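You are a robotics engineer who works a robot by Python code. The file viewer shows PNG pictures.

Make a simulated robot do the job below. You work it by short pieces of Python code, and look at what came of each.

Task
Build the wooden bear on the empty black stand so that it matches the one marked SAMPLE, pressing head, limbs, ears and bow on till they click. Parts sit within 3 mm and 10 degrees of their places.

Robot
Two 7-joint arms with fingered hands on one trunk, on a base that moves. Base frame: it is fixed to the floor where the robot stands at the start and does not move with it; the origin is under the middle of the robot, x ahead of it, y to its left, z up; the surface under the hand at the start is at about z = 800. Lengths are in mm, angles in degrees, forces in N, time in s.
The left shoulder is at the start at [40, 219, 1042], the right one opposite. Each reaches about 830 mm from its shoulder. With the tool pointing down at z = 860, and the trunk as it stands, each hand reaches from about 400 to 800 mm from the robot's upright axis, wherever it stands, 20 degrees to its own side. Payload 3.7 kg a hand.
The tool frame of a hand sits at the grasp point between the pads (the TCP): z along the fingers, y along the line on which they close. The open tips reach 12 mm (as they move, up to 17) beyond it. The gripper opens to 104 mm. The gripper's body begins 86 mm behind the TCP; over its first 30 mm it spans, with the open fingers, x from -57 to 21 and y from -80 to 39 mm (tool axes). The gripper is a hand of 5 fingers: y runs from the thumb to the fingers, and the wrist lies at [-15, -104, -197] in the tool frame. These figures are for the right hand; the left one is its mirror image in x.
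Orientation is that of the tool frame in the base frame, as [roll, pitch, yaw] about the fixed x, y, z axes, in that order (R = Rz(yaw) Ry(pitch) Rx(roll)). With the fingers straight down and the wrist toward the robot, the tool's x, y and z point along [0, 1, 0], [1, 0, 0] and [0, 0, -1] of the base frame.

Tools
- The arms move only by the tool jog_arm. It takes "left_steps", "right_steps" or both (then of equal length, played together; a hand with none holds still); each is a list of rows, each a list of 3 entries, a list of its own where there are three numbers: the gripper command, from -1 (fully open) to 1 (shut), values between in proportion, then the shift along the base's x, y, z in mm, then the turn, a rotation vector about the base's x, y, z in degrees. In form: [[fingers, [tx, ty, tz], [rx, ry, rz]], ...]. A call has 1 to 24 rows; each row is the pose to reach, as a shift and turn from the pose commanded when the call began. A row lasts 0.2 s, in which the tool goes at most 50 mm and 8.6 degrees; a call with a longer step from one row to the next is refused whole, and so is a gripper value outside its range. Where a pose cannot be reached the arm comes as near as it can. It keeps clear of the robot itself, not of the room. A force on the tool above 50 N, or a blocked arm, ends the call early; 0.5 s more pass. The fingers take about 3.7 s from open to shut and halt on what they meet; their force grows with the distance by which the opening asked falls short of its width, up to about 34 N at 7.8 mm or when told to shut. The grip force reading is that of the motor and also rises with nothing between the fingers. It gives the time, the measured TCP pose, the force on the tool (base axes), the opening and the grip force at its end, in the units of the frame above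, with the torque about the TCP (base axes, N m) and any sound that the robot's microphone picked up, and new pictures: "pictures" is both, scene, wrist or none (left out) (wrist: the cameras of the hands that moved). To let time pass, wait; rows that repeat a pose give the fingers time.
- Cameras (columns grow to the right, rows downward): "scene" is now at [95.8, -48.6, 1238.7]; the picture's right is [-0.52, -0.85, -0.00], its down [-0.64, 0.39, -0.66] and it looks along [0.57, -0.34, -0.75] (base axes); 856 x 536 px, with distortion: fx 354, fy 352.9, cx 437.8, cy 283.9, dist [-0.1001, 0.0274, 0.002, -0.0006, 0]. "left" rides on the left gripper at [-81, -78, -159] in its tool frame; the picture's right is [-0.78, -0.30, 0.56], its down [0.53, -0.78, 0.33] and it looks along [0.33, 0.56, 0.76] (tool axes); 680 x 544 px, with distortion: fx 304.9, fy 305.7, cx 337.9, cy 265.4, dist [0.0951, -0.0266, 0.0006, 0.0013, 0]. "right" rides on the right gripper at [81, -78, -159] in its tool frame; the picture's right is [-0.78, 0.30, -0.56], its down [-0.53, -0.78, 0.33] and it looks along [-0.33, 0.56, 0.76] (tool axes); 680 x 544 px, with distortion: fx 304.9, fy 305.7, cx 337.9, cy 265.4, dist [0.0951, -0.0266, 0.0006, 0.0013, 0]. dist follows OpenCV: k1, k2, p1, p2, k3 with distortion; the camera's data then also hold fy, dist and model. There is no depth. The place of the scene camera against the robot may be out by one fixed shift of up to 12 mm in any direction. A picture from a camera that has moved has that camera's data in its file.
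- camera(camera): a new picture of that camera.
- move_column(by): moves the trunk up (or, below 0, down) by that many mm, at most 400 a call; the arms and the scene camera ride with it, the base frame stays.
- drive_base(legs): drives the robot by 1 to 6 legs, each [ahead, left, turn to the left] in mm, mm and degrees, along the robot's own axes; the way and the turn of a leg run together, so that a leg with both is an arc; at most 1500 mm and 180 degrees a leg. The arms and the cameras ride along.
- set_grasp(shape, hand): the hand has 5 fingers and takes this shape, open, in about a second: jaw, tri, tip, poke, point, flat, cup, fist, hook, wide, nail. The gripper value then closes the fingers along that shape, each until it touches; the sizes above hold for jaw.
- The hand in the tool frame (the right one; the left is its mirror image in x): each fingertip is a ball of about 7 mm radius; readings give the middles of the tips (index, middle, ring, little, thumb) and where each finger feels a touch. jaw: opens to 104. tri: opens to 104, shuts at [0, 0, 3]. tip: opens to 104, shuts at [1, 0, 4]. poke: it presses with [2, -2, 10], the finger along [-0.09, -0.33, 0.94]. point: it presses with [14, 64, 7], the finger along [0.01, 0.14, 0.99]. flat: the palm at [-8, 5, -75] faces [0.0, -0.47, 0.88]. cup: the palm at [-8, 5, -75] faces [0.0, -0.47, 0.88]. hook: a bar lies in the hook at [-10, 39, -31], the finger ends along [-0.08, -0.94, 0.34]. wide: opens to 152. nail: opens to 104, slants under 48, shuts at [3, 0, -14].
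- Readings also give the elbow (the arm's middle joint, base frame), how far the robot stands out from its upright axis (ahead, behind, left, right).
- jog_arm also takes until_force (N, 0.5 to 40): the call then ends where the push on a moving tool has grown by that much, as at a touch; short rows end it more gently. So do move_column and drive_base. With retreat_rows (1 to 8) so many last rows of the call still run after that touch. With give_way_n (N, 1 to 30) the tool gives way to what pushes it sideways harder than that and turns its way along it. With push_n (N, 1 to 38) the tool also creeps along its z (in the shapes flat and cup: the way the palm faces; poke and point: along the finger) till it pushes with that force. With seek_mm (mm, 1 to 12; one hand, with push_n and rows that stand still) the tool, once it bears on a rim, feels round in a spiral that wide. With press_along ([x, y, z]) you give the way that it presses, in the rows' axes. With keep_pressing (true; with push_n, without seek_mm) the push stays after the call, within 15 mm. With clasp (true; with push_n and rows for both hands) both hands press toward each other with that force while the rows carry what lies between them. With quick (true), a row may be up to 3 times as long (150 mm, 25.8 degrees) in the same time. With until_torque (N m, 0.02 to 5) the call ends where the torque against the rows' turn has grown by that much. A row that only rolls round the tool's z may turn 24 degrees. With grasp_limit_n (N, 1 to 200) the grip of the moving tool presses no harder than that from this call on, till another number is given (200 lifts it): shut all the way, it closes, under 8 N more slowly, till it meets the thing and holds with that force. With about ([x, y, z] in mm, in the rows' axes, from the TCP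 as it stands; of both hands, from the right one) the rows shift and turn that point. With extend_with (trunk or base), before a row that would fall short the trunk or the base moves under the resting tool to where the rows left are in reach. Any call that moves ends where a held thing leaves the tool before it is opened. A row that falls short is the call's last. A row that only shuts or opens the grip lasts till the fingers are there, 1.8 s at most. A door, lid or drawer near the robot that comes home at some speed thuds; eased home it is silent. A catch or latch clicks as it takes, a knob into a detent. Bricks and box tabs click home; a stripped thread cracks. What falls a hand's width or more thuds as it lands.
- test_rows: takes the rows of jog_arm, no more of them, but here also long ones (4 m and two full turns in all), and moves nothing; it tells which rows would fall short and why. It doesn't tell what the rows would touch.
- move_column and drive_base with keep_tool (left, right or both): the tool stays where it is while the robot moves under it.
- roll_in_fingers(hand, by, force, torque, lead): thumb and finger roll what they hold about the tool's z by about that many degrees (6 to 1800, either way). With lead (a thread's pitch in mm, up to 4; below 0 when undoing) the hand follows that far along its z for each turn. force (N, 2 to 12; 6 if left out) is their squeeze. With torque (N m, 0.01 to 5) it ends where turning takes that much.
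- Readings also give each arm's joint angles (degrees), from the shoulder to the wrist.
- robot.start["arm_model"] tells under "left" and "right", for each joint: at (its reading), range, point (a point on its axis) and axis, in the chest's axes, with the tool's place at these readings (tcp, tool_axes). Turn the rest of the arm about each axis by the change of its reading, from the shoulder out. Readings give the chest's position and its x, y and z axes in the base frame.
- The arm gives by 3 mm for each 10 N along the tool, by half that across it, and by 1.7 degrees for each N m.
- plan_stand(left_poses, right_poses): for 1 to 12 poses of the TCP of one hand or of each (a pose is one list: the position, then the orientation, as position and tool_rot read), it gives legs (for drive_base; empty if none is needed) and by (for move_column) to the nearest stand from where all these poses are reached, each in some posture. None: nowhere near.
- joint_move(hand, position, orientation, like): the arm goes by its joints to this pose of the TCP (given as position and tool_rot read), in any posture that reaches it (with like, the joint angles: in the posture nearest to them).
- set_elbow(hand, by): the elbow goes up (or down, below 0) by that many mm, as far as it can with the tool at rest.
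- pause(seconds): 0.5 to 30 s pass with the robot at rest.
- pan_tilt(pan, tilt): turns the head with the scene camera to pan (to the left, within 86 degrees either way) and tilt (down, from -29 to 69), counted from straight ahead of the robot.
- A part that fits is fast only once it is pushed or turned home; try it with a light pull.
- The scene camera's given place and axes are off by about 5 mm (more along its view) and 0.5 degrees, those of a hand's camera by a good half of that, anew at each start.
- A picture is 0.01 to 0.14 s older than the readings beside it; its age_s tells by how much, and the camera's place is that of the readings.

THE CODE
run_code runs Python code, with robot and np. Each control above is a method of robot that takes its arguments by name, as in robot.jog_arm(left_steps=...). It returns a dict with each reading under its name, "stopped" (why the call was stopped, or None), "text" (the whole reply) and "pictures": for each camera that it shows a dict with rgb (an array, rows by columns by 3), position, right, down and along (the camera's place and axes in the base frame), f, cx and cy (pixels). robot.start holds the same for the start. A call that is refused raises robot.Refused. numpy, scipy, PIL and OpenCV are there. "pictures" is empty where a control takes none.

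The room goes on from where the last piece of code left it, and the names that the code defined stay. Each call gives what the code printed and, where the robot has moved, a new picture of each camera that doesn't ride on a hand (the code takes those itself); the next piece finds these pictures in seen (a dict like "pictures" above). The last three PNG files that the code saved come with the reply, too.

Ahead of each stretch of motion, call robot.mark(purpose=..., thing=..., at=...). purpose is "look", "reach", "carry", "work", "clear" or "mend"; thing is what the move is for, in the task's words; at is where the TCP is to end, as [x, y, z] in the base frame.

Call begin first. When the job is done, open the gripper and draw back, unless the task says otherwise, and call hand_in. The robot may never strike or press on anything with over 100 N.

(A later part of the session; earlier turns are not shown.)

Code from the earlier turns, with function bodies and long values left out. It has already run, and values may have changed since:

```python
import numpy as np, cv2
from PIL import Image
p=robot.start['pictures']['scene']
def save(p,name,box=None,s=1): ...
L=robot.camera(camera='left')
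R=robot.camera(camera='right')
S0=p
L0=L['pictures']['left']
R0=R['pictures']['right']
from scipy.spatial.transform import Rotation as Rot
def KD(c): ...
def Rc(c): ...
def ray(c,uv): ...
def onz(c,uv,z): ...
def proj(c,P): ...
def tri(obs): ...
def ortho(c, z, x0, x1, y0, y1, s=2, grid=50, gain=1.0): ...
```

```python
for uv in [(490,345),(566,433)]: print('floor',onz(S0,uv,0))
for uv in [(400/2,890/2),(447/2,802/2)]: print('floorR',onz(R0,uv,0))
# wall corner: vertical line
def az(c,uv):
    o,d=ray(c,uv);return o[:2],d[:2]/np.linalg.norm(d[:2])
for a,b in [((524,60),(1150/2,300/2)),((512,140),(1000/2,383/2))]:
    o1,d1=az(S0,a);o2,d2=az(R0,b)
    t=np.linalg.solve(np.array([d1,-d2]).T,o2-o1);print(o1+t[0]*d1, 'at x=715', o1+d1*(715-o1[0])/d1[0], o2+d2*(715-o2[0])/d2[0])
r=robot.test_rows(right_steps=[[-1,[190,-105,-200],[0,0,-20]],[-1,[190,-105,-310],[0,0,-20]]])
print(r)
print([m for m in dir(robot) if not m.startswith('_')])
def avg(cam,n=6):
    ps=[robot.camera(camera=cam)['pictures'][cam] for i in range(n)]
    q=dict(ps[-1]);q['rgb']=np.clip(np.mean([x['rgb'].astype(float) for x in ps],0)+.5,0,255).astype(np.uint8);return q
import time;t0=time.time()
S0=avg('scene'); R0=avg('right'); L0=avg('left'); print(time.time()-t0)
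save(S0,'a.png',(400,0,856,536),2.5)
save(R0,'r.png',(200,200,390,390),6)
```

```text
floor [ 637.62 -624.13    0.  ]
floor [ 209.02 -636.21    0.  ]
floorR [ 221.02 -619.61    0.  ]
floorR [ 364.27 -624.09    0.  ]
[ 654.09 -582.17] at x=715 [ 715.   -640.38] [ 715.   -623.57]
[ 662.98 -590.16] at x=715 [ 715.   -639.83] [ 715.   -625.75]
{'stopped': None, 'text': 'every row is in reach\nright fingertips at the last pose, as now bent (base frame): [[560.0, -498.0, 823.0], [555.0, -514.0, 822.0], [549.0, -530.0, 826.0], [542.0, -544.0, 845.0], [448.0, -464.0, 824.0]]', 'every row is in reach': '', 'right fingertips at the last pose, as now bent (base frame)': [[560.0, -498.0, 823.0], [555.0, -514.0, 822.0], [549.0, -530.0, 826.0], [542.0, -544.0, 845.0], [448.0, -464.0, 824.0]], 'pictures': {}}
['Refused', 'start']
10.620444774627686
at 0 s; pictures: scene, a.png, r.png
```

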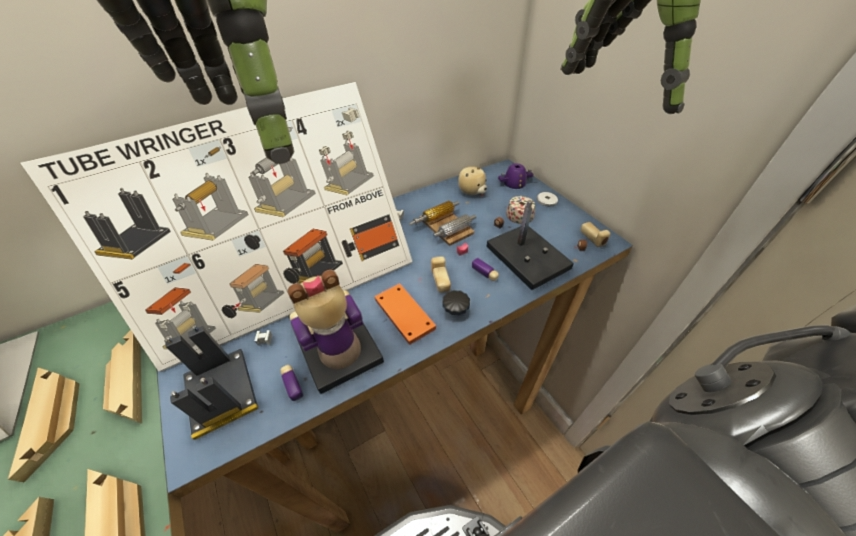

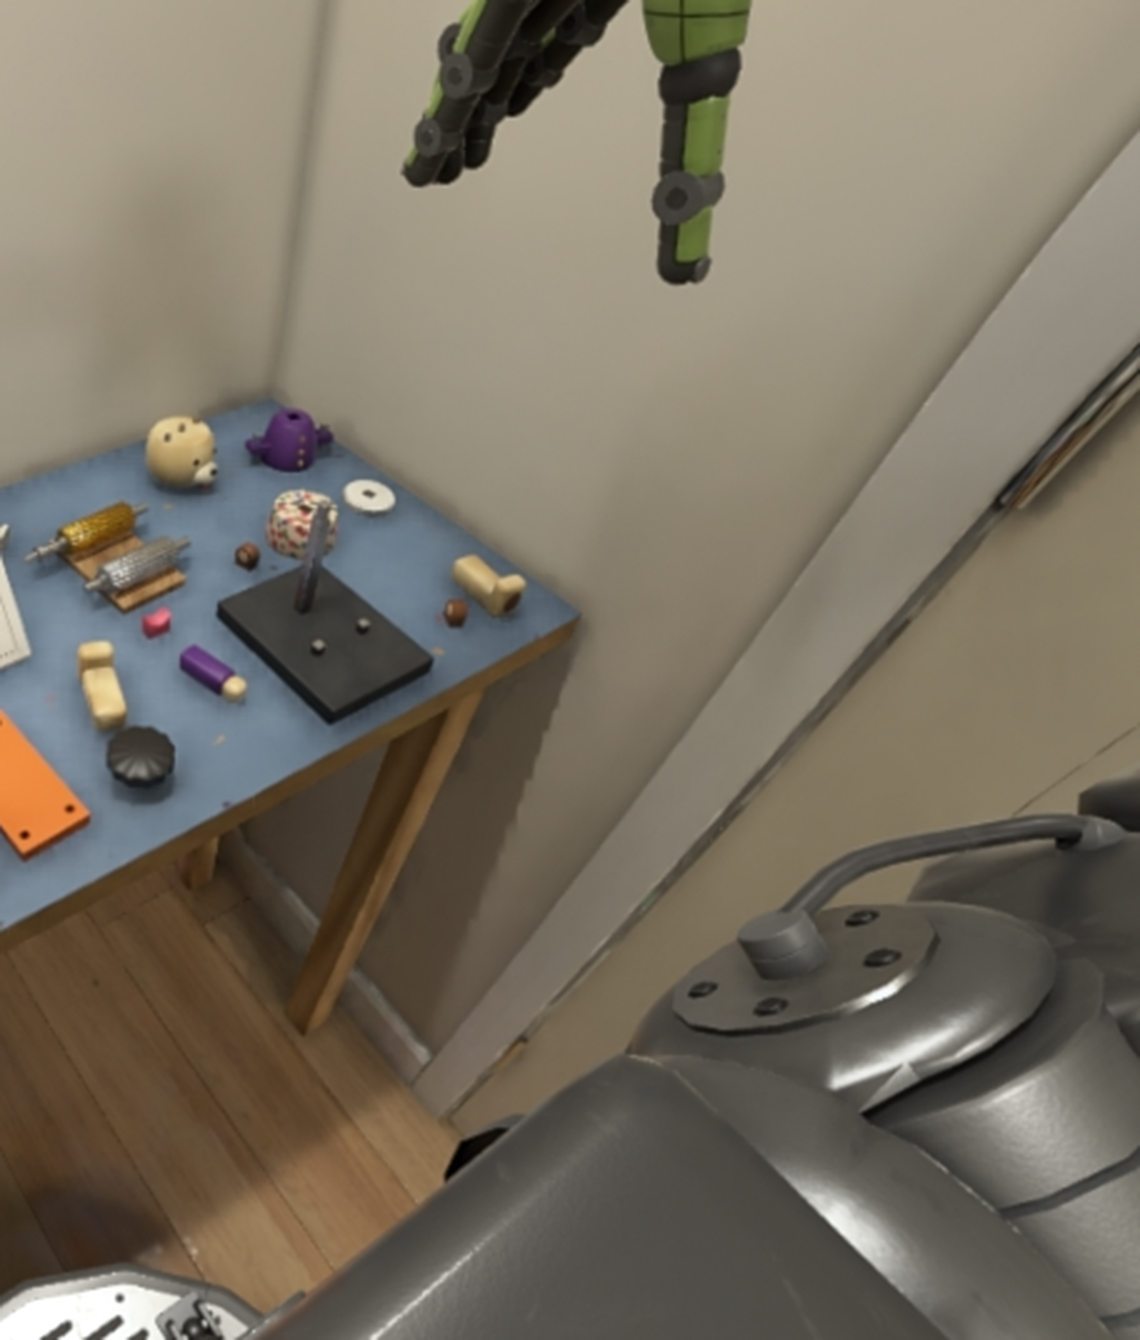

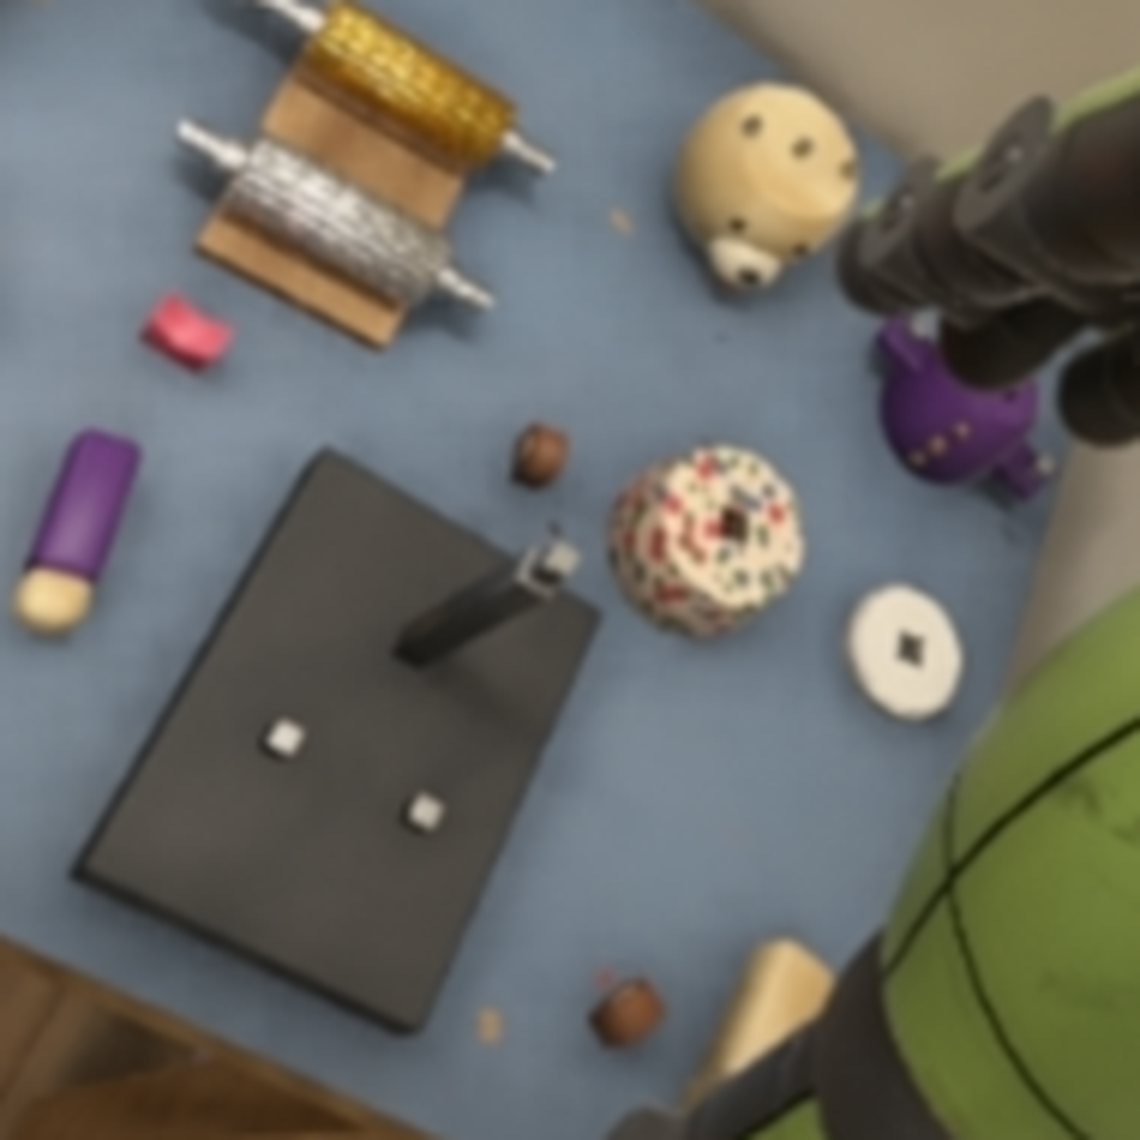

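```python
from scipy.optimize import least_squares
AM=robot.start['arm_model']
def fk(side,q,chest=np.array([0,-1,1041.4])):
    m=AM[side];Rm=np.eye(3);t=np.zeros(3);pts=[]
    for i in range(7):
        p=np.array(m['point'][i]);a=np.array(m['axis'][i]);a=a/np.linalg.norm(a)
        pts.append(Rm@p+t+chest)
        Ri=cv2.Rodrigues(a*np.radians(q[i]-m['at'][i]))[0]
        t=Rm@(p-Ri@p)+t;Rm=Rm@Ri
    return Rm@np.array(m['tcp'])+t+chest, Rm@np.array(m['tool_axes']).T, np.array(pts)
RD=np.array([[0,1,0],[1,0,0],[0,0,-1.]]).T
def Rv(v): return Rot.from_rotvec(np.radians(np.array(v,float))).as_matrix()
def vR(M): return np.degrees(Rot.from_matrix(M).as_rotvec())
def Rpsi(psi,tilt=0,tx=0): return Rv([0,0,psi])@RD@Rv([0,tilt,0])@Rv([tx,0,0])
def ik(side,P,Rt,q0,chest=np.array([0,-1,1041.4]),ez=None,w=1e-3):
    rg=np.array(AM[side]['range']);q0=np.array(q0,float)
    def f(q):
        p,Rm,pts=fk(side,q,chest)
        e=[p-P,5*np.degrees(cv2.Rodrigues(Rm@Rt.T)[0].ravel()),w*(q-q0)]
        if ez is not None: e.append([0.02*(pts[3][2]-ez)])
        return np.concatenate(e)
    s=least_squares(f,np.clip(q0,rg[:,0]+1.1,rg[:,1]-1.1),bounds=(rg[:,0]+1,rg[:,1]-1),max_nfev=60)
    return s.x,np.linalg.norm(s.fun[:6])
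q0=robot.start['right_joint angles']
T={'belly':([505,-485,822],0),'post':([428,-415,935],0),'chest':([610,-550,820],-20),'collar':([520,-570,810],-10),'head':([630,-445,830],15),
'legR':([385,-565,812],-90),'legRput':([385,-437,825],-90),'legL+':([440,-245,812],72),'legL-':([440,-245,812],-108),'put+':([385,-393,825],90),'arm2+':([385,20,810],90),'arm2-':([385,20,810],-90),'ear':([372,-520,810],-60)}
for cz in (1041.4,1150):
  print('chest',cz)
  ch=np.array([0,-1,cz])
  for k,(P,psi) in T.items():
    for ez in (None,cz-50,cz-170):
        q,e=ik('right',np.array(P),Rpsi(psi),q0,ch,ez)
        pts=fk('right',q,ch)[2]
        print('%8s'%k,ez and round(ez),q.round(),'err %.1f'%e,'elb',pts[3].round(),'wr',pts[5].round())
```

```text
0.0 elb [  56. -534. 1073.] wr [ 324. -430. 1132.]
    post 991 [-65.  91.  82. 114.  82. -72.  26.] err 0.0 elb [  62. -535. 1050.] wr [ 324. -430. 1132.]
    post 871 [-65.  91.  82. 114.  82. -72.  26.] err 0.0 elb [  62. -535. 1050.] wr [ 323. -430. 1132.]
   chest None [ 62.  53. -37.  54.  52. -66.  11.] err 0.0 elb [ 226. -463.  962.] wr [ 507. -528. 1017.]
   chest 991 [ 71.  57. -58.  54.  63. -60.  15.] err 0.0 elb [ 219. -476.  991.] wr [ 507. -528. 1017.]
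   chest 871 [ 56.  30.  15.  54.  11. -79. -11.] err 0.1 elb [ 276. -383.  908.] wr [ 507. -528. 1017.]
  collar None [ 37.  68. -21.  74.  66. -65.   2.] err 0.0 elb [ 132. -509.  954.] wr [ 415. -567. 1007.]
  collar 991 [ 49.  74. -42.  74.  75. -58.   5.] err 0.0 elb [ 126. -519.  988.] wr [ 415. -567. 1007.]
  collar 871 [ 35.  46.  13.  74.  40. -84. -12.] err 0.0 elb [ 179. -451.  876.] wr [ 415. -567. 1007.]
    head None [ 64.  46. -34.  54.  66. -72. -22.] err 0.0 elb [ 252. -439.  957.] wr [ 533. -486. 1027.]
    head 991 [ 73.  52. -58.  54.  82. -63. -19.] err 0.0 elb [ 243. -457.  991.] wr [ 533. -486. 1027.]
    head 871 [ 59.  25.  14.  54.  25. -88. -38.] err 0.0 elb [ 295. -357.  914.] wr [ 533. -486. 1027.]
    legR None [  23.   78.  -20.  103.   44. -105.  100.] err 0.0 elb [  85. -527.  984.] wr [ 370. -460. 1009.]
    legR 991 [  26.   79.  -24.  103.   45. -104.  101.] err 0.0 elb [  85. -528.  991.] wr [ 370. -460. 1009.]
    legR 871 [  15.   63.    0.  103.   28. -114.   87.] err 0.0 elb [  96. -502.  912.] wr [ 370. -461. 1009.]
 legRput None [  79.   74.  -81.  118.   58. -114.  127.] err 0.0 elb [ 143. -518. 1026.] wr [ 370. -332. 1022.]
 legRput 991 [  78.   74.  -81.  118.   58. -114.  127.] err 0.0 elb [ 143. -518. 1025.] wr [ 370. -332. 1022.]
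 legRput 871 [  78.   74.  -81.  118.   58. -114.  127.] err 0.1 elb [ 143. -518. 1025.] wr [ 370. -333. 1022.]
   legL+ None [ 48.  61. -42. 105.  97. -75. -39.] err 0.0 elb [ 173. -490.  944.] wr [ 422. -349. 1009.]
   legL+ 991 [ 65.  67. -65. 105. 105. -65. -41.] err 0.0 elb [ 172. -502.  991.] wr [ 422. -349. 1009.]
   legL+ 871 [ 35.  47. -17. 105.  84. -92. -39.] err 0.0 elb [ 182. -446.  872.] wr [ 422. -349. 1009.]
   legL- None [-65. 146.  52. 104.  98. -97. 169.] err 23.7 elb [ 292. -382. 1147.] wr [ 443. -163. 1022.]
   legL- 991 [-65. 146.  52. 104.  98. -97. 169.] err 23.7 elb [ 292. -382. 1147.] wr [ 443. -163. 1022.]
   legL- 871 [-65. 146.  52. 104.  98. -97. 169.] err 23.7 elb [ 292. -382. 1147.] wr [ 443. -163. 1022.]
    put+ None [ 72.  81. -73.  91. 124. -84. -82.] err 0.0 elb [ 108. -528. 1027.] wr [ 400. -497. 1022.]
    put+ 991 [ 43.  77. -37.  91. 117. -90. -79.] err 0.0 elb [ 109. -524.  991.] wr [ 400. -497. 1022.]
    put+ 871 [  27.   54.    3.   91.   95. -114.  -72.] err 0.0 elb [ 140. -476.  887.] wr [ 400. -497. 1022.]
   arm2+ None [-65. 146.  55. 118. 119. -25. -28.] err 47.0 elb [ 292. -381. 1148.] wr [ 379. -132. 1020.]
   arm2+ 991 [-65. 146.  55. 118. 119. -25. -28.] err 47.0 elb [ 292. -381. 1148.] wr [ 379. -132. 1020.]
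   arm2+ 871 [-65. 146.  55. 118. 119. -25. -28.] err 47.0 elb [ 292. -381. 1148.] wr [ 379. -132. 1020.]
   arm2- None [-65. 146.  69. 124.  99. -87. 171.] err 187.5 elb [ 291. -380. 1152.] wr [ 341. -102. 1072.]
   arm2- 991 [-65. 146.  69. 124.  99. -87. 171.] err 187.5 elb [ 291. -380. 1152.] wr [ 341. -102. 1072.]
   arm2- 871 [-65. 146.  69. 124.  99. -87. 171.] err 187.5 elb [ 291. -380. 1152.] wr [ 341. -102. 1072.]
     ear None [  3. 107. -23. 118.  56. -67. 100.] err 0.0 elb [  54. -524. 1128.] wr [ 307. -437. 1007.]
     ear 991 [ 84.  95. -91. 118.  50. -81.  89.] err 0.0 elb [  33. -536. 1043.] wr [ 307. -437. 1007.]
     ear 871 [ 145.  100. -146.  119.   46.  -87.   83.] err 0.1 elb [  29. -533. 1000.] wr [ 307. -437. 1007.]
chest 1150
   belly None [ 20.  65. -20.  85.  63. -54.   5.] err 0.0 elb [ 107. -502. 1024.] wr [ 401. -500. 1019.]
   belly 1100 [ 51.  76. -67.  85.  74. -38.  13.] err 0.0 elb [ 119. -521. 1099.] wr [ 401. -500. 1019.]
   belly 980 [ 16.  55.  -5.  85.  56. -63.  -1.] err 0.0 elb [ 110. -477.  981.] wr [ 401. -500. 1019.]
    post None [  3. 100. -14. 117.  73. -44.  36.] err 0.0 elb [  57. -531. 1201.] wr [ 324. -430. 1132.]
    post 1100 [ 89.  92. -93. 117.  70. -54.  32.] err 0.0 elb [  50. -536. 1151.] wr [ 324. -430. 1132.]
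    post 980 [ 86.  92. -90. 117.  70. -54.  32.] err 0.0 elb [  50. -536. 1151.] wr [ 324. -430. 1132.]
   chest None [ 50.  45. -26.  47.  45. -56.   6.] err 0.0 elb [ 228. -437. 1018.] wr [ 507. -528. 1017.]
   chest 1100 [ 71.  55. -83.  47.  77. -40.  17.] err 0.0 elb [ 229. -466. 1088.] wr [ 507. -528. 1017.]
   chest 980 [ 47.  34.   4.  47.  23. -63.  -6.] err 0.0 elb [ 247. -396.  987.] wr [ 507. -528. 1017.]
  collar None [ 27.  59. -16.  67.  61. -54.  -3.] err 0.0 elb [ 132. -489. 1012.] wr [ 415. -567. 1007.]
  collar 1100 [ 53.  72. -66.  67.  81. -38.   5.] err 0.1 elb [ 137. -514. 1087.] wr [ 415. -567. 1007.]
  collar 980 [ 24.  52.  -2.  67.  52. -61.  -8.] err 0.0 elb [ 140. -467.  980.] wr [ 415. -567. 1007.]
    head None [ 56.  44. -39.  47.  71. -58. -28.] err 0.0 elb [ 245. -429. 1031.] wr [ 533. -486. 1027.]
    head 1100 [ 74.  50. -87.  47. 105. -42. -27.] err 0.0 elb [ 250. -450. 1094.] wr [ 533. -486. 1027.]
    head 980 [ 50.  29.   3.  47.  38. -72. -38.] err 0.1 elb [ 265. -373.  989.] wr [ 533. -486. 1027.]
    legR None [ 12.  70. -21.  97.  34. -94. 104.] err 0.0 elb [  83. -514. 1042.] wr [ 370. -460. 1009.]
    legR 1100 [ 41.  79. -60.  97.  44. -86. 114.] err 0.0 elb [  99. -526. 1099.] wr [ 370. -460. 1009.]
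    legR 980 [   6.   57.   -3.   97.   20. -101.   91.] err 0.0 elb [  79. -483.  980.] wr [ 370. -460. 1009.]
 legRput None [  34.   66.  -48.  113.   38. -110.  124.] err 0.0 elb [ 131. -502. 1042.] wr [ 370. -332. 1022.]
 legRput 1100 [  64.   71.  -84.  113.   48. -102.  134.] err 0.0 elb [ 150. -511. 1099.] wr [ 370. -332. 1022.]
 legRput 980 [  25.   61.  -35.  113.   32. -114.  118.] err 0.0 elb [ 124. -492. 1012.] wr [ 370. -333. 1022.]
   legL+ None [ 28.  52. -31.  99.  85. -72. -49.] err 0.0 elb [ 152. -461.  980.] wr [ 422. -349. 1009.]
   legL+ 1100 [ 70.  65. -91.  99. 108. -46. -52.] err 0.0 elb [ 185. -496. 1100.] wr [ 422. -349. 1009.]
   legL+ 980 [ 28.  52. -31.  99.  85. -72. -49.] err 0.0 elb [ 152. -461.  980.] wr [ 422. -349. 1009.]
   legL- None [  75.   34.  -95.   93.   69. -114.  168.] err 0.0 elb [ 303. -381. 1077.] wr [ 458. -141. 1009.]
   legL- 1100 [  80.   34. -102.   93.   74. -109.  170.] err 0.0 elb [ 310. -378. 1100.] wr [ 458. -141. 1009.]
   legL- 980 [  74.   34.  -94.   93.   69. -114.  168.] err 0.0 elb [ 303. -381. 1076.] wr [ 458. -141. 1009.]
    put+ None [ 22.  67. -24.  86. 106. -86. -86.] err 0.0 elb [ 107. -507. 1036.] wr [ 400. -497. 1022.]
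    put+ 1100 [ 51.  76. -66.  86. 121. -73. -92.] err 0.0 elb [ 118. -522. 1099.] wr [ 400. -497. 1022.]
    put+ 980 [ 16.  55.  -4.  86.  92. -99. -84.] err 0.0 elb [ 110. -477.  980.] wr [ 400. -497. 1022.]
   arm2+ None [ 47.  26. -63. 103.  70. -68. -27.] err 0.0 elb [ 262. -339.  959.] wr [ 400.  -84. 1007.]
   arm2+ 1100 [  81.   28. -106.  103.   89.  -37.  -19.] err 0.0 elb [ 324. -352. 1100.] wr [ 400.  -84. 1007.]
   arm2+ 980 [ 52.  27. -70. 103.  73. -63. -25.] err 0.0 elb [ 274. -348.  980.] wr [ 400.  -84. 1007.]
   arm2- None [-65. 146.  54. 125.  92. -73. 171.] err 220.6 elb [ 292. -382. 1256.] wr [ 341. -127. 1118.]
   arm2- 1100 [-65. 146.  54. 125.  92. -73. 171.] err 220.6 elb [ 292. -382. 1256.] wr [ 341. -127. 1118.]
   arm2- 980 [-65. 146.  54. 125.  92. -73. 171.] err 220.6 elb [ 292. -382. 1256.] wr [ 341. -127. 1118.]
     ear None [-13.  85. -12. 112.  36. -70.  99.] err 0.0 elb [  52. -534. 1116.] wr [ 307. -437. 1007.]
     ear 1100 [-17.  82.  -5. 112.  35. -73.  96.] err 0.0 elb [  45. -532. 1100.] wr [ 307. -437. 1007.]
     ear 980 [-14.  57.  11. 112.  23. -86.  72.] err 0.0 elb [  19. -485.  980.] wr [ 307. -437. 1007.]
at 0 s; pictures: none, as the robot has not moved
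```

```python
import pickle
from scipy.spatial.transform import Slerp
from scipy.interpolate import PchipInterpolator
ST=dict(robot.start); LOG=[]; V={'R0':R0,'S0':S0,'L0':L0}
def pose(r=None,h='right'):
    r=r or ST
    return np.array(r[h+'_position'],float),Rot.from_euler('xyz',r[h+'_tool_rot'],degrees=True).as_matrix()
def upd(r,show=True,h='right'):
    global ST
    ST={k:v for k,v in r.items() if k!='pictures'};LOG.append(ST)
    if show:
        o='left' if h=='right' else 'right'
        print('\n'.join(l for l in r['text'].split('\n') if not l.startswith((o+'_','chest axes','head pan','robot x','trunk travel'))))
        print('--')
    return r
def G(w): return float(np.clip(1-2*w/104.,-1,1))
def rows_path(P0,R0_,w0,wps,v=38,om=7.0,nmin=2):
    # wps: list of (P,R,width); smooth path through them
    Ps=[np.array(P0,float)]+[np.array(w[0],float) for w in wps];Rs=[R0_]+[w[1] for w in wps];Ws=[w0]+[w[2] for w in wps]
    d=[max(np.linalg.norm(Ps[i+1]-Ps[i])/v,np.linalg.norm(vR(Rs[i+1]@Rs[i].T))/om,1e-3) for i in range(len(wps))]
    s=np.r_[0,np.cumsum(d)]
    fp=PchipInterpolator(s,np.array(Ps));sl=Slerp(s,Rot.from_matrix(np.array(Rs)))
    n=max(nmin,int(np.ceil(s[-1]+1)))
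    while True:
        wv=np.minimum(1,np.minimum(np.arange(n)+.9,np.arange(n)[::-1]+.7)/2.);u=np.minimum(np.cumsum(wv)/wv.sum()*s[-1],s[-1])
        PP=np.vstack([Ps[0],fp(u)]);RR=np.concatenate([[R0_],sl(u).as_matrix()])
        if np.linalg.norm(np.diff(PP,axis=0),axis=1).max()<49 and max(np.linalg.norm(vR(RR[i+1]@RR[i].T)) for i in range(n))<8.4: break
        n+=1
    return [(PP[i+1],RR[i+1],float(np.interp(u[i],s,Ws))) for i in range(n)]
WID={'right':104.,'left':104.}
def torows(P0,R0_,seq): return [[G(w),[float(x) for x in P-P0],[float(x) for x in vR(Rm@R0_.T)]] for P,Rm,w in seq]
def go(wps,h='right',v=38,om=7.0,test=False,frm=None,nmin=2,show=True,**kw):
    P0,R0_=frm or pose(h=h)
    seq=rows_path(P0,R0_,WID[h],wps,v,om,nmin)
    if test:
        k=max(1,int(np.ceil(len(seq)/24)));sq=seq[::-1][::k][::-1]
        print(len(seq),'rows;',robot.test_rows(**{h+'_steps':torows(P0,R0_,sq)})['text']);return seq
    while seq:
        a,seq=seq[:24],seq[24:]
        r=upd(robot.jog_arm(**{h+'_steps':torows(P0,R0_,a)},**kw),show=show and not seq,h=h);WID[h]=a[-1][2]
        if r['stopped']: print('STOPPED',r['stopped']);return r
        P0,R0_=a[-1][0],a[-1][1]
    return r
def shot(name,cam='right',n=4):
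    c=avg(cam,n);c['st']=ST;V[name]=c;return c
robot.mark(purpose='reach',thing='belly of the bear',at=[505,-485,822])
upd(robot.set_grasp(shape='tri',hand='right'))
shot('R0t')
go([([465,-465,960],Rpsi(0),84)])
c=shot('R1');save(c,'r.png',s=2);shot('S1','scene')
print({k:v for k,v in c.items() if k not in('rgb','st')})
```

```text
t: 0.9
right_position: [313.1, -379.8, 1134.8]
right_tool_rot: [-180.0, 0.0, 90.1]
right_wrist_force: [0.2, -0.6, 0.1]
right_wrist_torque: [0.0, 0.0, 0.01]
right_finger_gap: 102.2
right_gripper_force: 0.0
right_shape: tri
right_fingertips: [[9.1, 57.7, 2.9], [-10.2, 58.5, 4.4], [-25.4, -6.7, -52.6], [-37.0, -8.6, -55.6], [-0.5, -59.1, 2.1]]
right_joint angles: [27.5, 113.4, 18.7, 111.0, 114.5, -89.2, 26.6]
right_elbow: [-6.2, -506.5, 1167.5]
stands out: [430.0, 408.0, 294.0, 586.0]
chest position: [-0.3, -1.0, 1041.4]
--
t: 3.8
right_position: [465.4, -463.9, 960.1]
right_tool_rot: [-180.0, 0.0, 90.1]
right_wrist_force: [-0.6, 0.0, -0.6]
right_wrist_torque: [-0.03, 0.02, -0.01]
right_finger_gap: 86.5
right_gripper_force: 0.1
right_shape: tri
right_fingertips: [[8.1, 48.8, 5.7], [-8.5, 47.2, 3.8], [-25.1, -7.2, -56.1], [-35.6, -8.0, -61.4], [0.5, -46.1, 3.6]]
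right_joint angles: [-6.8, 106.9, 13.6, 99.0, 98.7, -57.6, 14.9]
right_elbow: [70.4, -522.4, 1133.0]
right joints allow a turn about the tool's z of: [160.0, -110.0]
stands out: [538.0, 408.0, 294.0, 590.0]
chest position: [1.0, -2.3, 1041.1]
--
{'position': array([ 386.5, -380.9, 1121.1]), 'right': array([ 0.3 , -0.78,  0.55]), 'down': array([-0.78, -0.53, -0.33]), 'along': array([ 0.56, -0.33, -0.76]), 'f': 304.9, 'cx': 337.9, 'cy': 265.4, 'fy': 305.7, 'dist': array([ 0.1 , -0.03,  0.  ,  0.  ,  0.  ]), 'model': 'radial', 'age_s': 0.046}
at 4 s; pictures: scene, r.png
```

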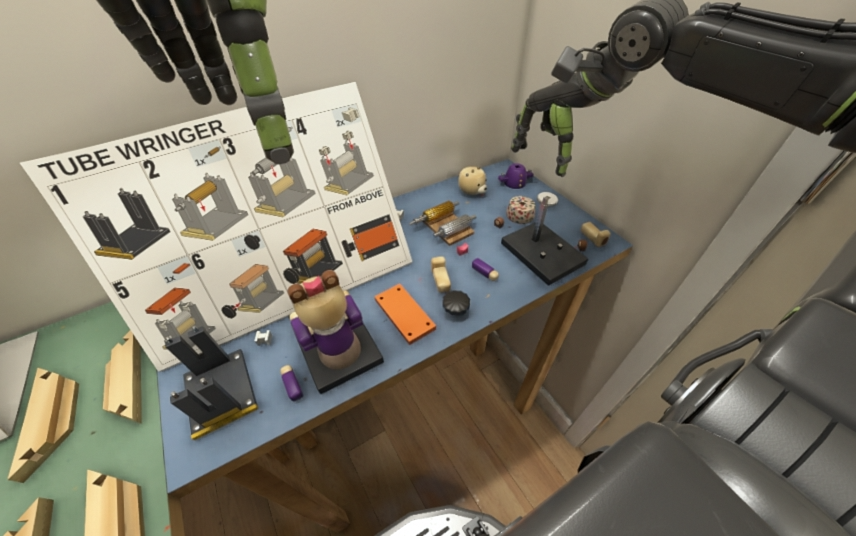

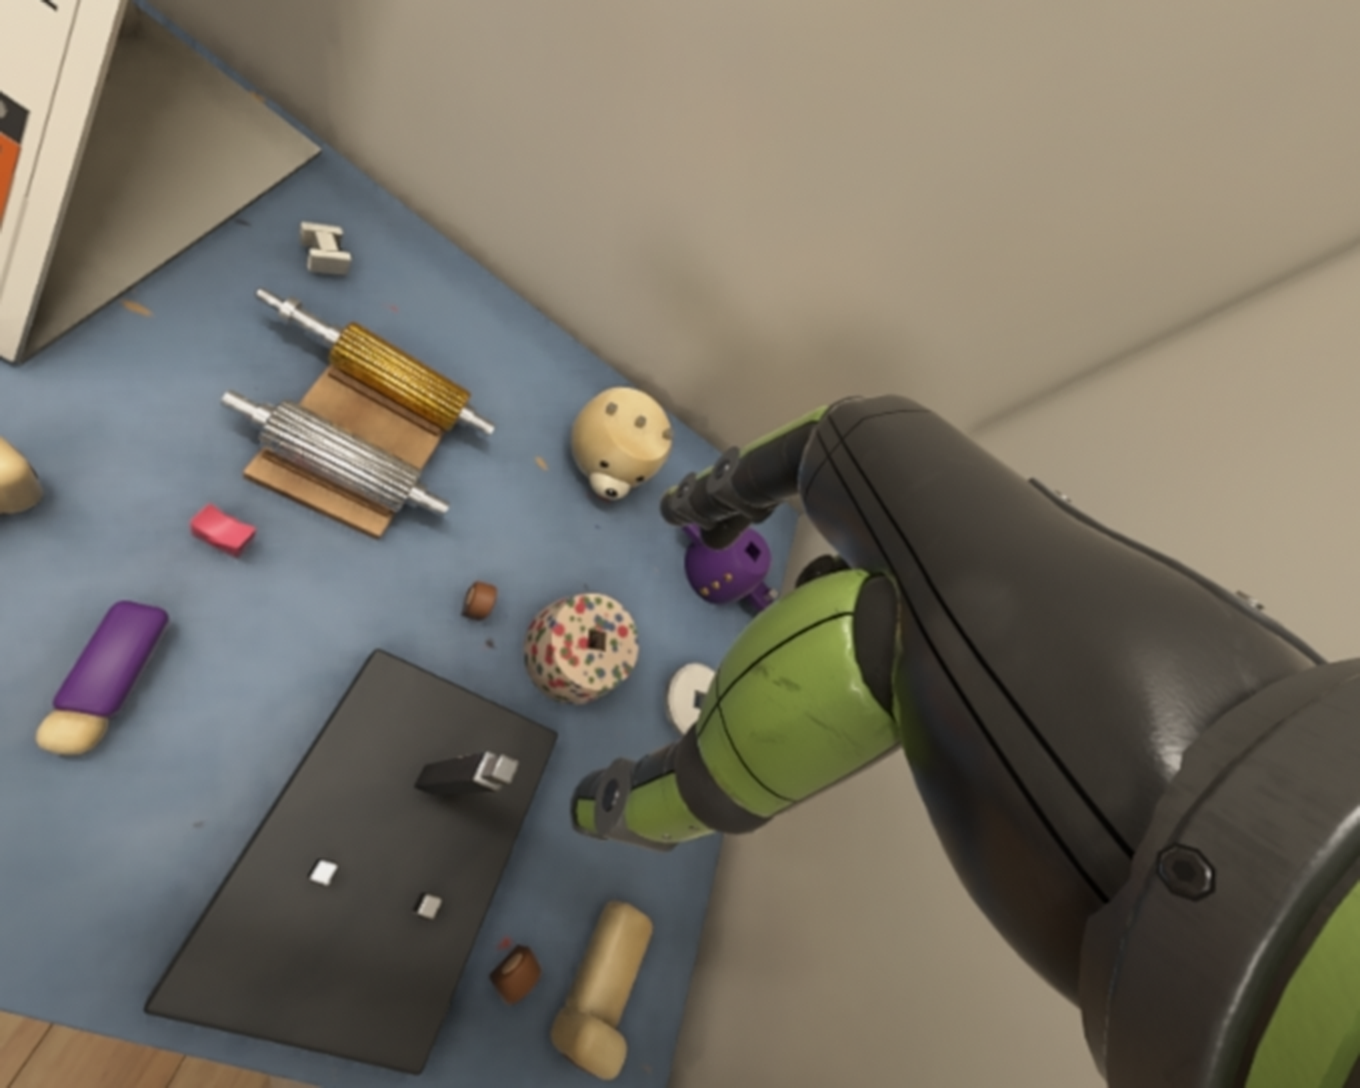

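```python
R1=V['R1'];S1=V['S1']
def zoom(c,ctr,half,s,gain=1.0,pts=None,lines=None):
    if len(ctr)==3: ctr=proj(c,np.array(ctr,float))
    x0,y0=int(round(ctr[0]-half)),int(round(ctr[1]-half));n=int(2*half*s)
    u,v_=np.meshgrid(x0+np.arange(n)/s,y0+np.arange(n)/s)
    im=cv2.remap(c['rgb'],u.astype(np.float32),v_.astype(np.float32),cv2.INTER_LANCZOS4)
    if gain!=1: im=np.clip(255*(im/255.)**(1/gain),0,255).astype(np.uint8)
    st=10 if half<70 else 20
    for x in range(-(-x0//st)*st,x0+2*half,st): cv2.line(im,(int((x-x0)*s),0),(int((x-x0)*s),6),(255,255,0),1);cv2.putText(im,str(x),(int((x-x0)*s)+2,16),0,.38,(255,255,0),1)
    for y in range(-(-y0//st)*st,y0+2*half,st): cv2.line(im,(0,int((y-y0)*s)),(6,int((y-y0)*s)),(255,255,0),1);cv2.putText(im,str(y),(8,int((y-y0)*s)+4),0,.38,(255,255,0),1)
    f=lambda P:((proj(c,np.array(P,float)) if np.shape(P)[-1]==3 else np.array(P,float))-[x0,y0])*s
    for P in (pts if pts is not None else []):
        cv2.drawMarker(im,tuple(int(round(a)) for a in f(P)),(0,255,0),cv2.MARKER_CROSS,9,1)
    for Ln in (lines or []):
        cv2.polylines(im,[np.round(f(Ln)*16).astype(np.int32)],False,(0,255,0),1,cv2.LINE_AA,4)
    return im
def tile(ims,nc):
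    h=max(i.shape[0] for i in ims);w=max(i.shape[1] for i in ims);nr=-(-len(ims)//nc)
    o=np.zeros((h*nr,w*nc,3),np.uint8)
    for k,i in enumerate(ims): o[k//nc*h:k//nc*h+i.shape[0],k%nc*w:k%nc*w+i.shape[1]]=i
    return o
save(tile([ortho(R0,800,310,720,-640,-200,s=1.8),ortho(R1,800,310,720,-640,-200,s=1.8),ortho(S0,800,310,720,-640,-200,s=1.8),ortho(S1,800,310,720,-640,-200,s=1.8)],2),'a.png')
save(tile([zoom(R1,(290,322),35,8),zoom(R1,(238,385),35,8,1.4),zoom(R1,(310,222),35,8),zoom(R1,(365,283),35,8,1.5)],2),'r.png')
for k in ('S0','S1'): print(V[k]['position'],V[k]['right']*100,V[k]['along']*100)
```

```text
[  95.8  -48.6 1238.7] [-51.97 -85.44  -0.17] [ 56.64 -34.3  -74.93]
[  96.5  -48.9 1238.6] [-51.97 -85.44  -0.17] [ 56.6  -34.28 -74.97]
at 4 s; pictures: a.png, r.png
```

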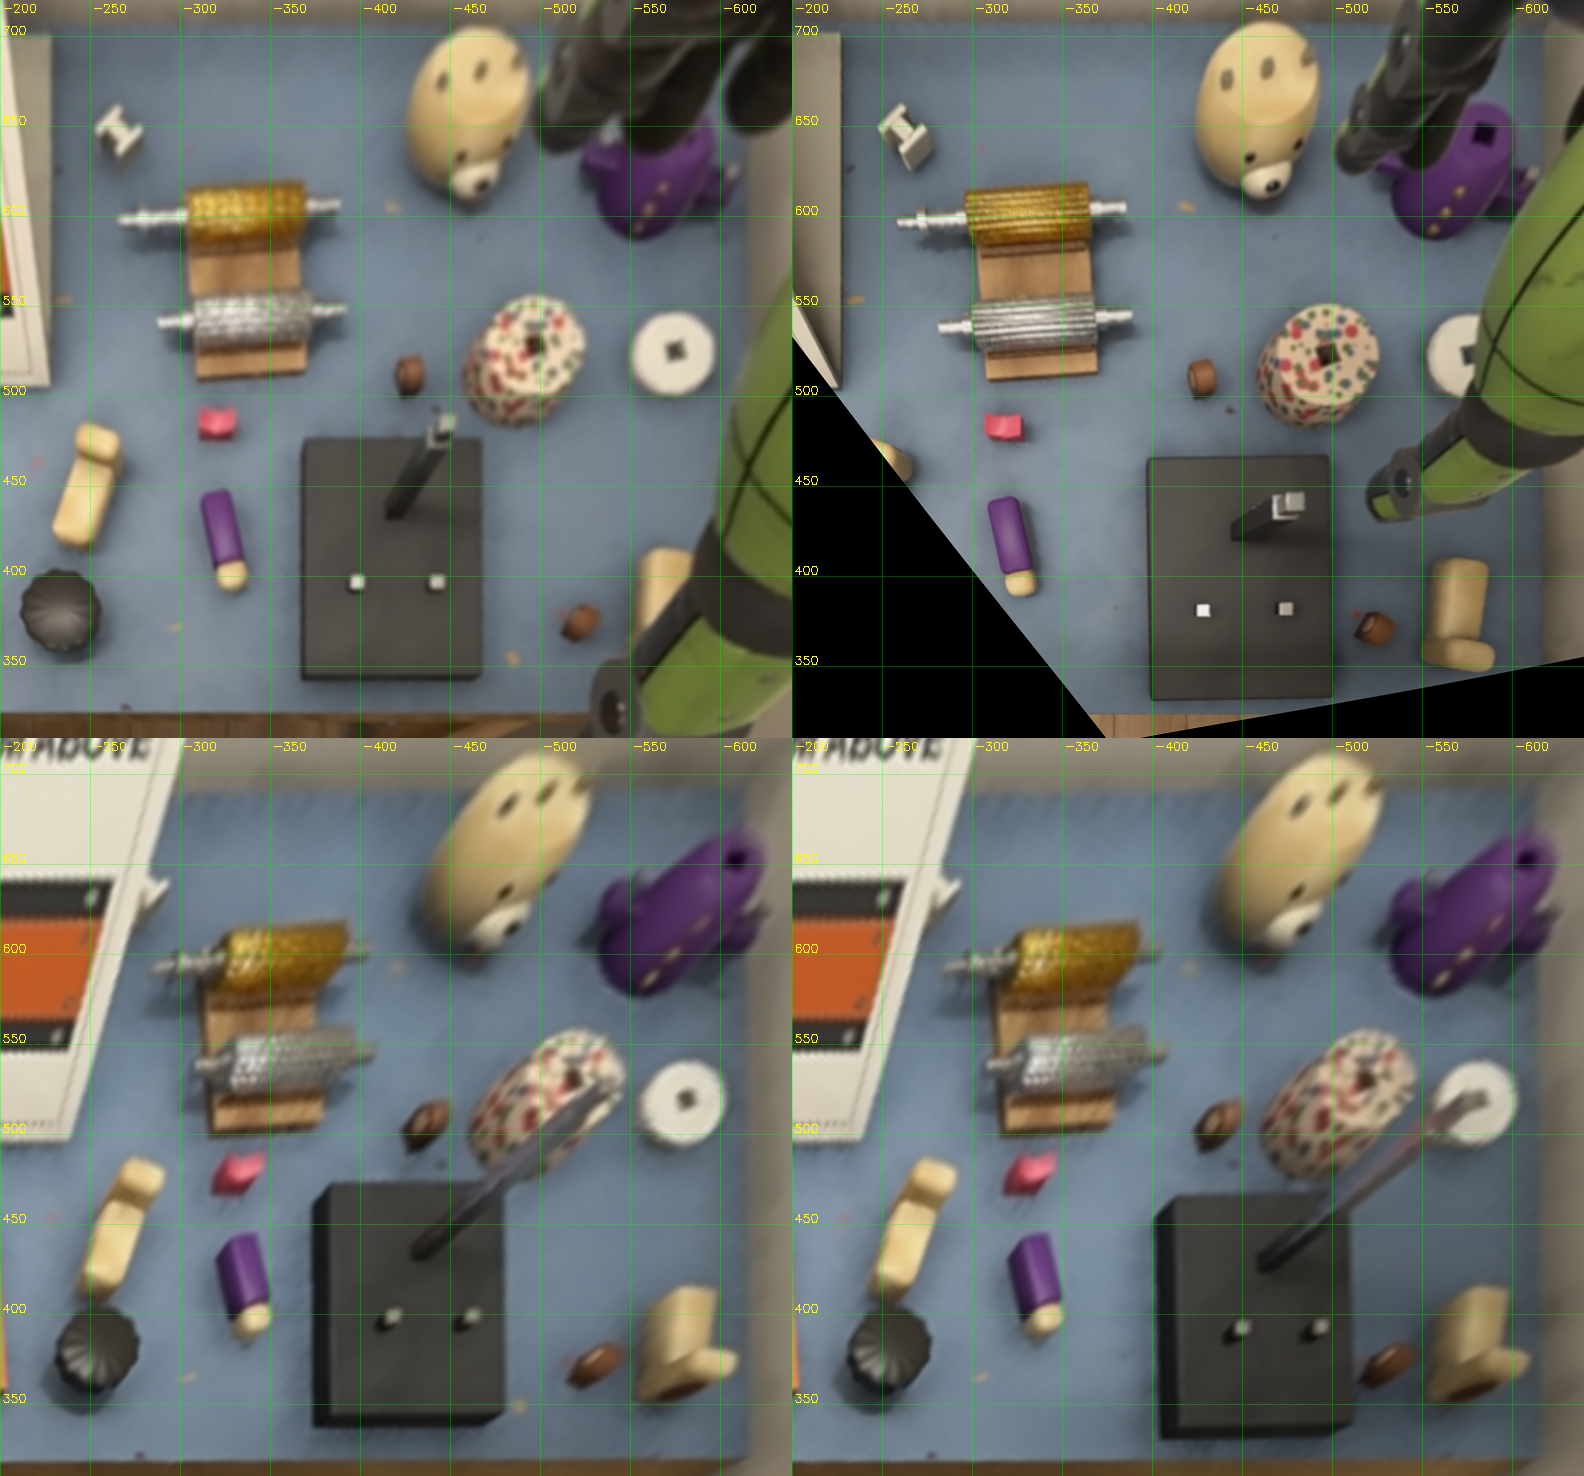

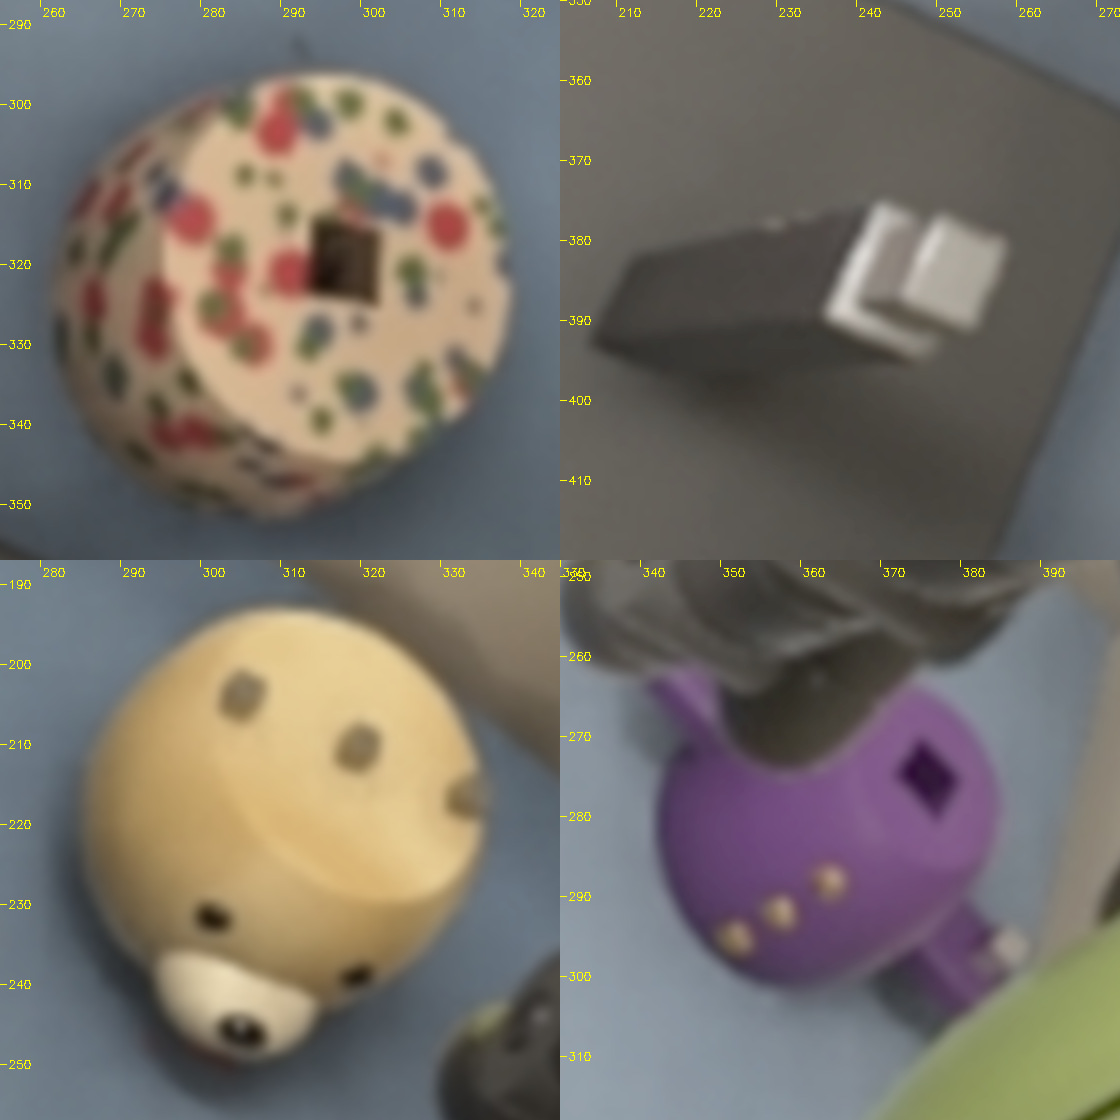

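```python
CAL={'right':np.zeros(6),'scene':np.zeros(6),'left':np.zeros(6)}
def camname(k): return {'R':'right','S':'scene','L':'left'}[k[0]]
def cc(k,cal=None):
    c=dict(V[k]);x=(cal or CAL)[camname(k)];M=Rc(c)
    c['position']=np.array(c['position'])+M.T@x[:3]
    M2=cv2.Rodrigues(np.radians(x[3:6]))[0]@M
    c['right'],c['down'],c['along']=M2
    return c
def patch(c,P,h,s=4): return ortho(c,P[2],P[0]-h,P[0]+h+1e-6,P[1]-h,P[1]+h+1e-6,s,0)
LM={'a':[605,-418,800],'b':[553,-235,800],'c':[588,-467,800],'d':[491,-443,800],'e':[371,-297,800],'f':[464,-221,800],'g':[327,-270,800],'h':[637,-305,800],'i':[354,-485,800],'j':[387,-378,800],
'o1':[455,-141,804],'o2':[457,-174,804],'o3':[369,-147,804],'o4':[371,-180,804],'card':[506,-228,801],'col':[522,-572,804]}
keys=['R0','R1','S0','L0']
save(tile([cv2.resize(patch(cc(k),P,12),(96,96)) for k in keys for P in LM.values()],len(LM)),'a.png')
save(tile([ortho(R1,833,475,545,-520,-450,s=8,grid=10),ortho(R1,898,405,445,-465,-425,s=14,grid=10),ortho(R0,833,475,545,-520,-450,s=8,grid=10),zoom(S1,(540,222),35,8,1.3)],2),'r.png')
```

```text
at 4 s; pictures: a.png, r.png
```

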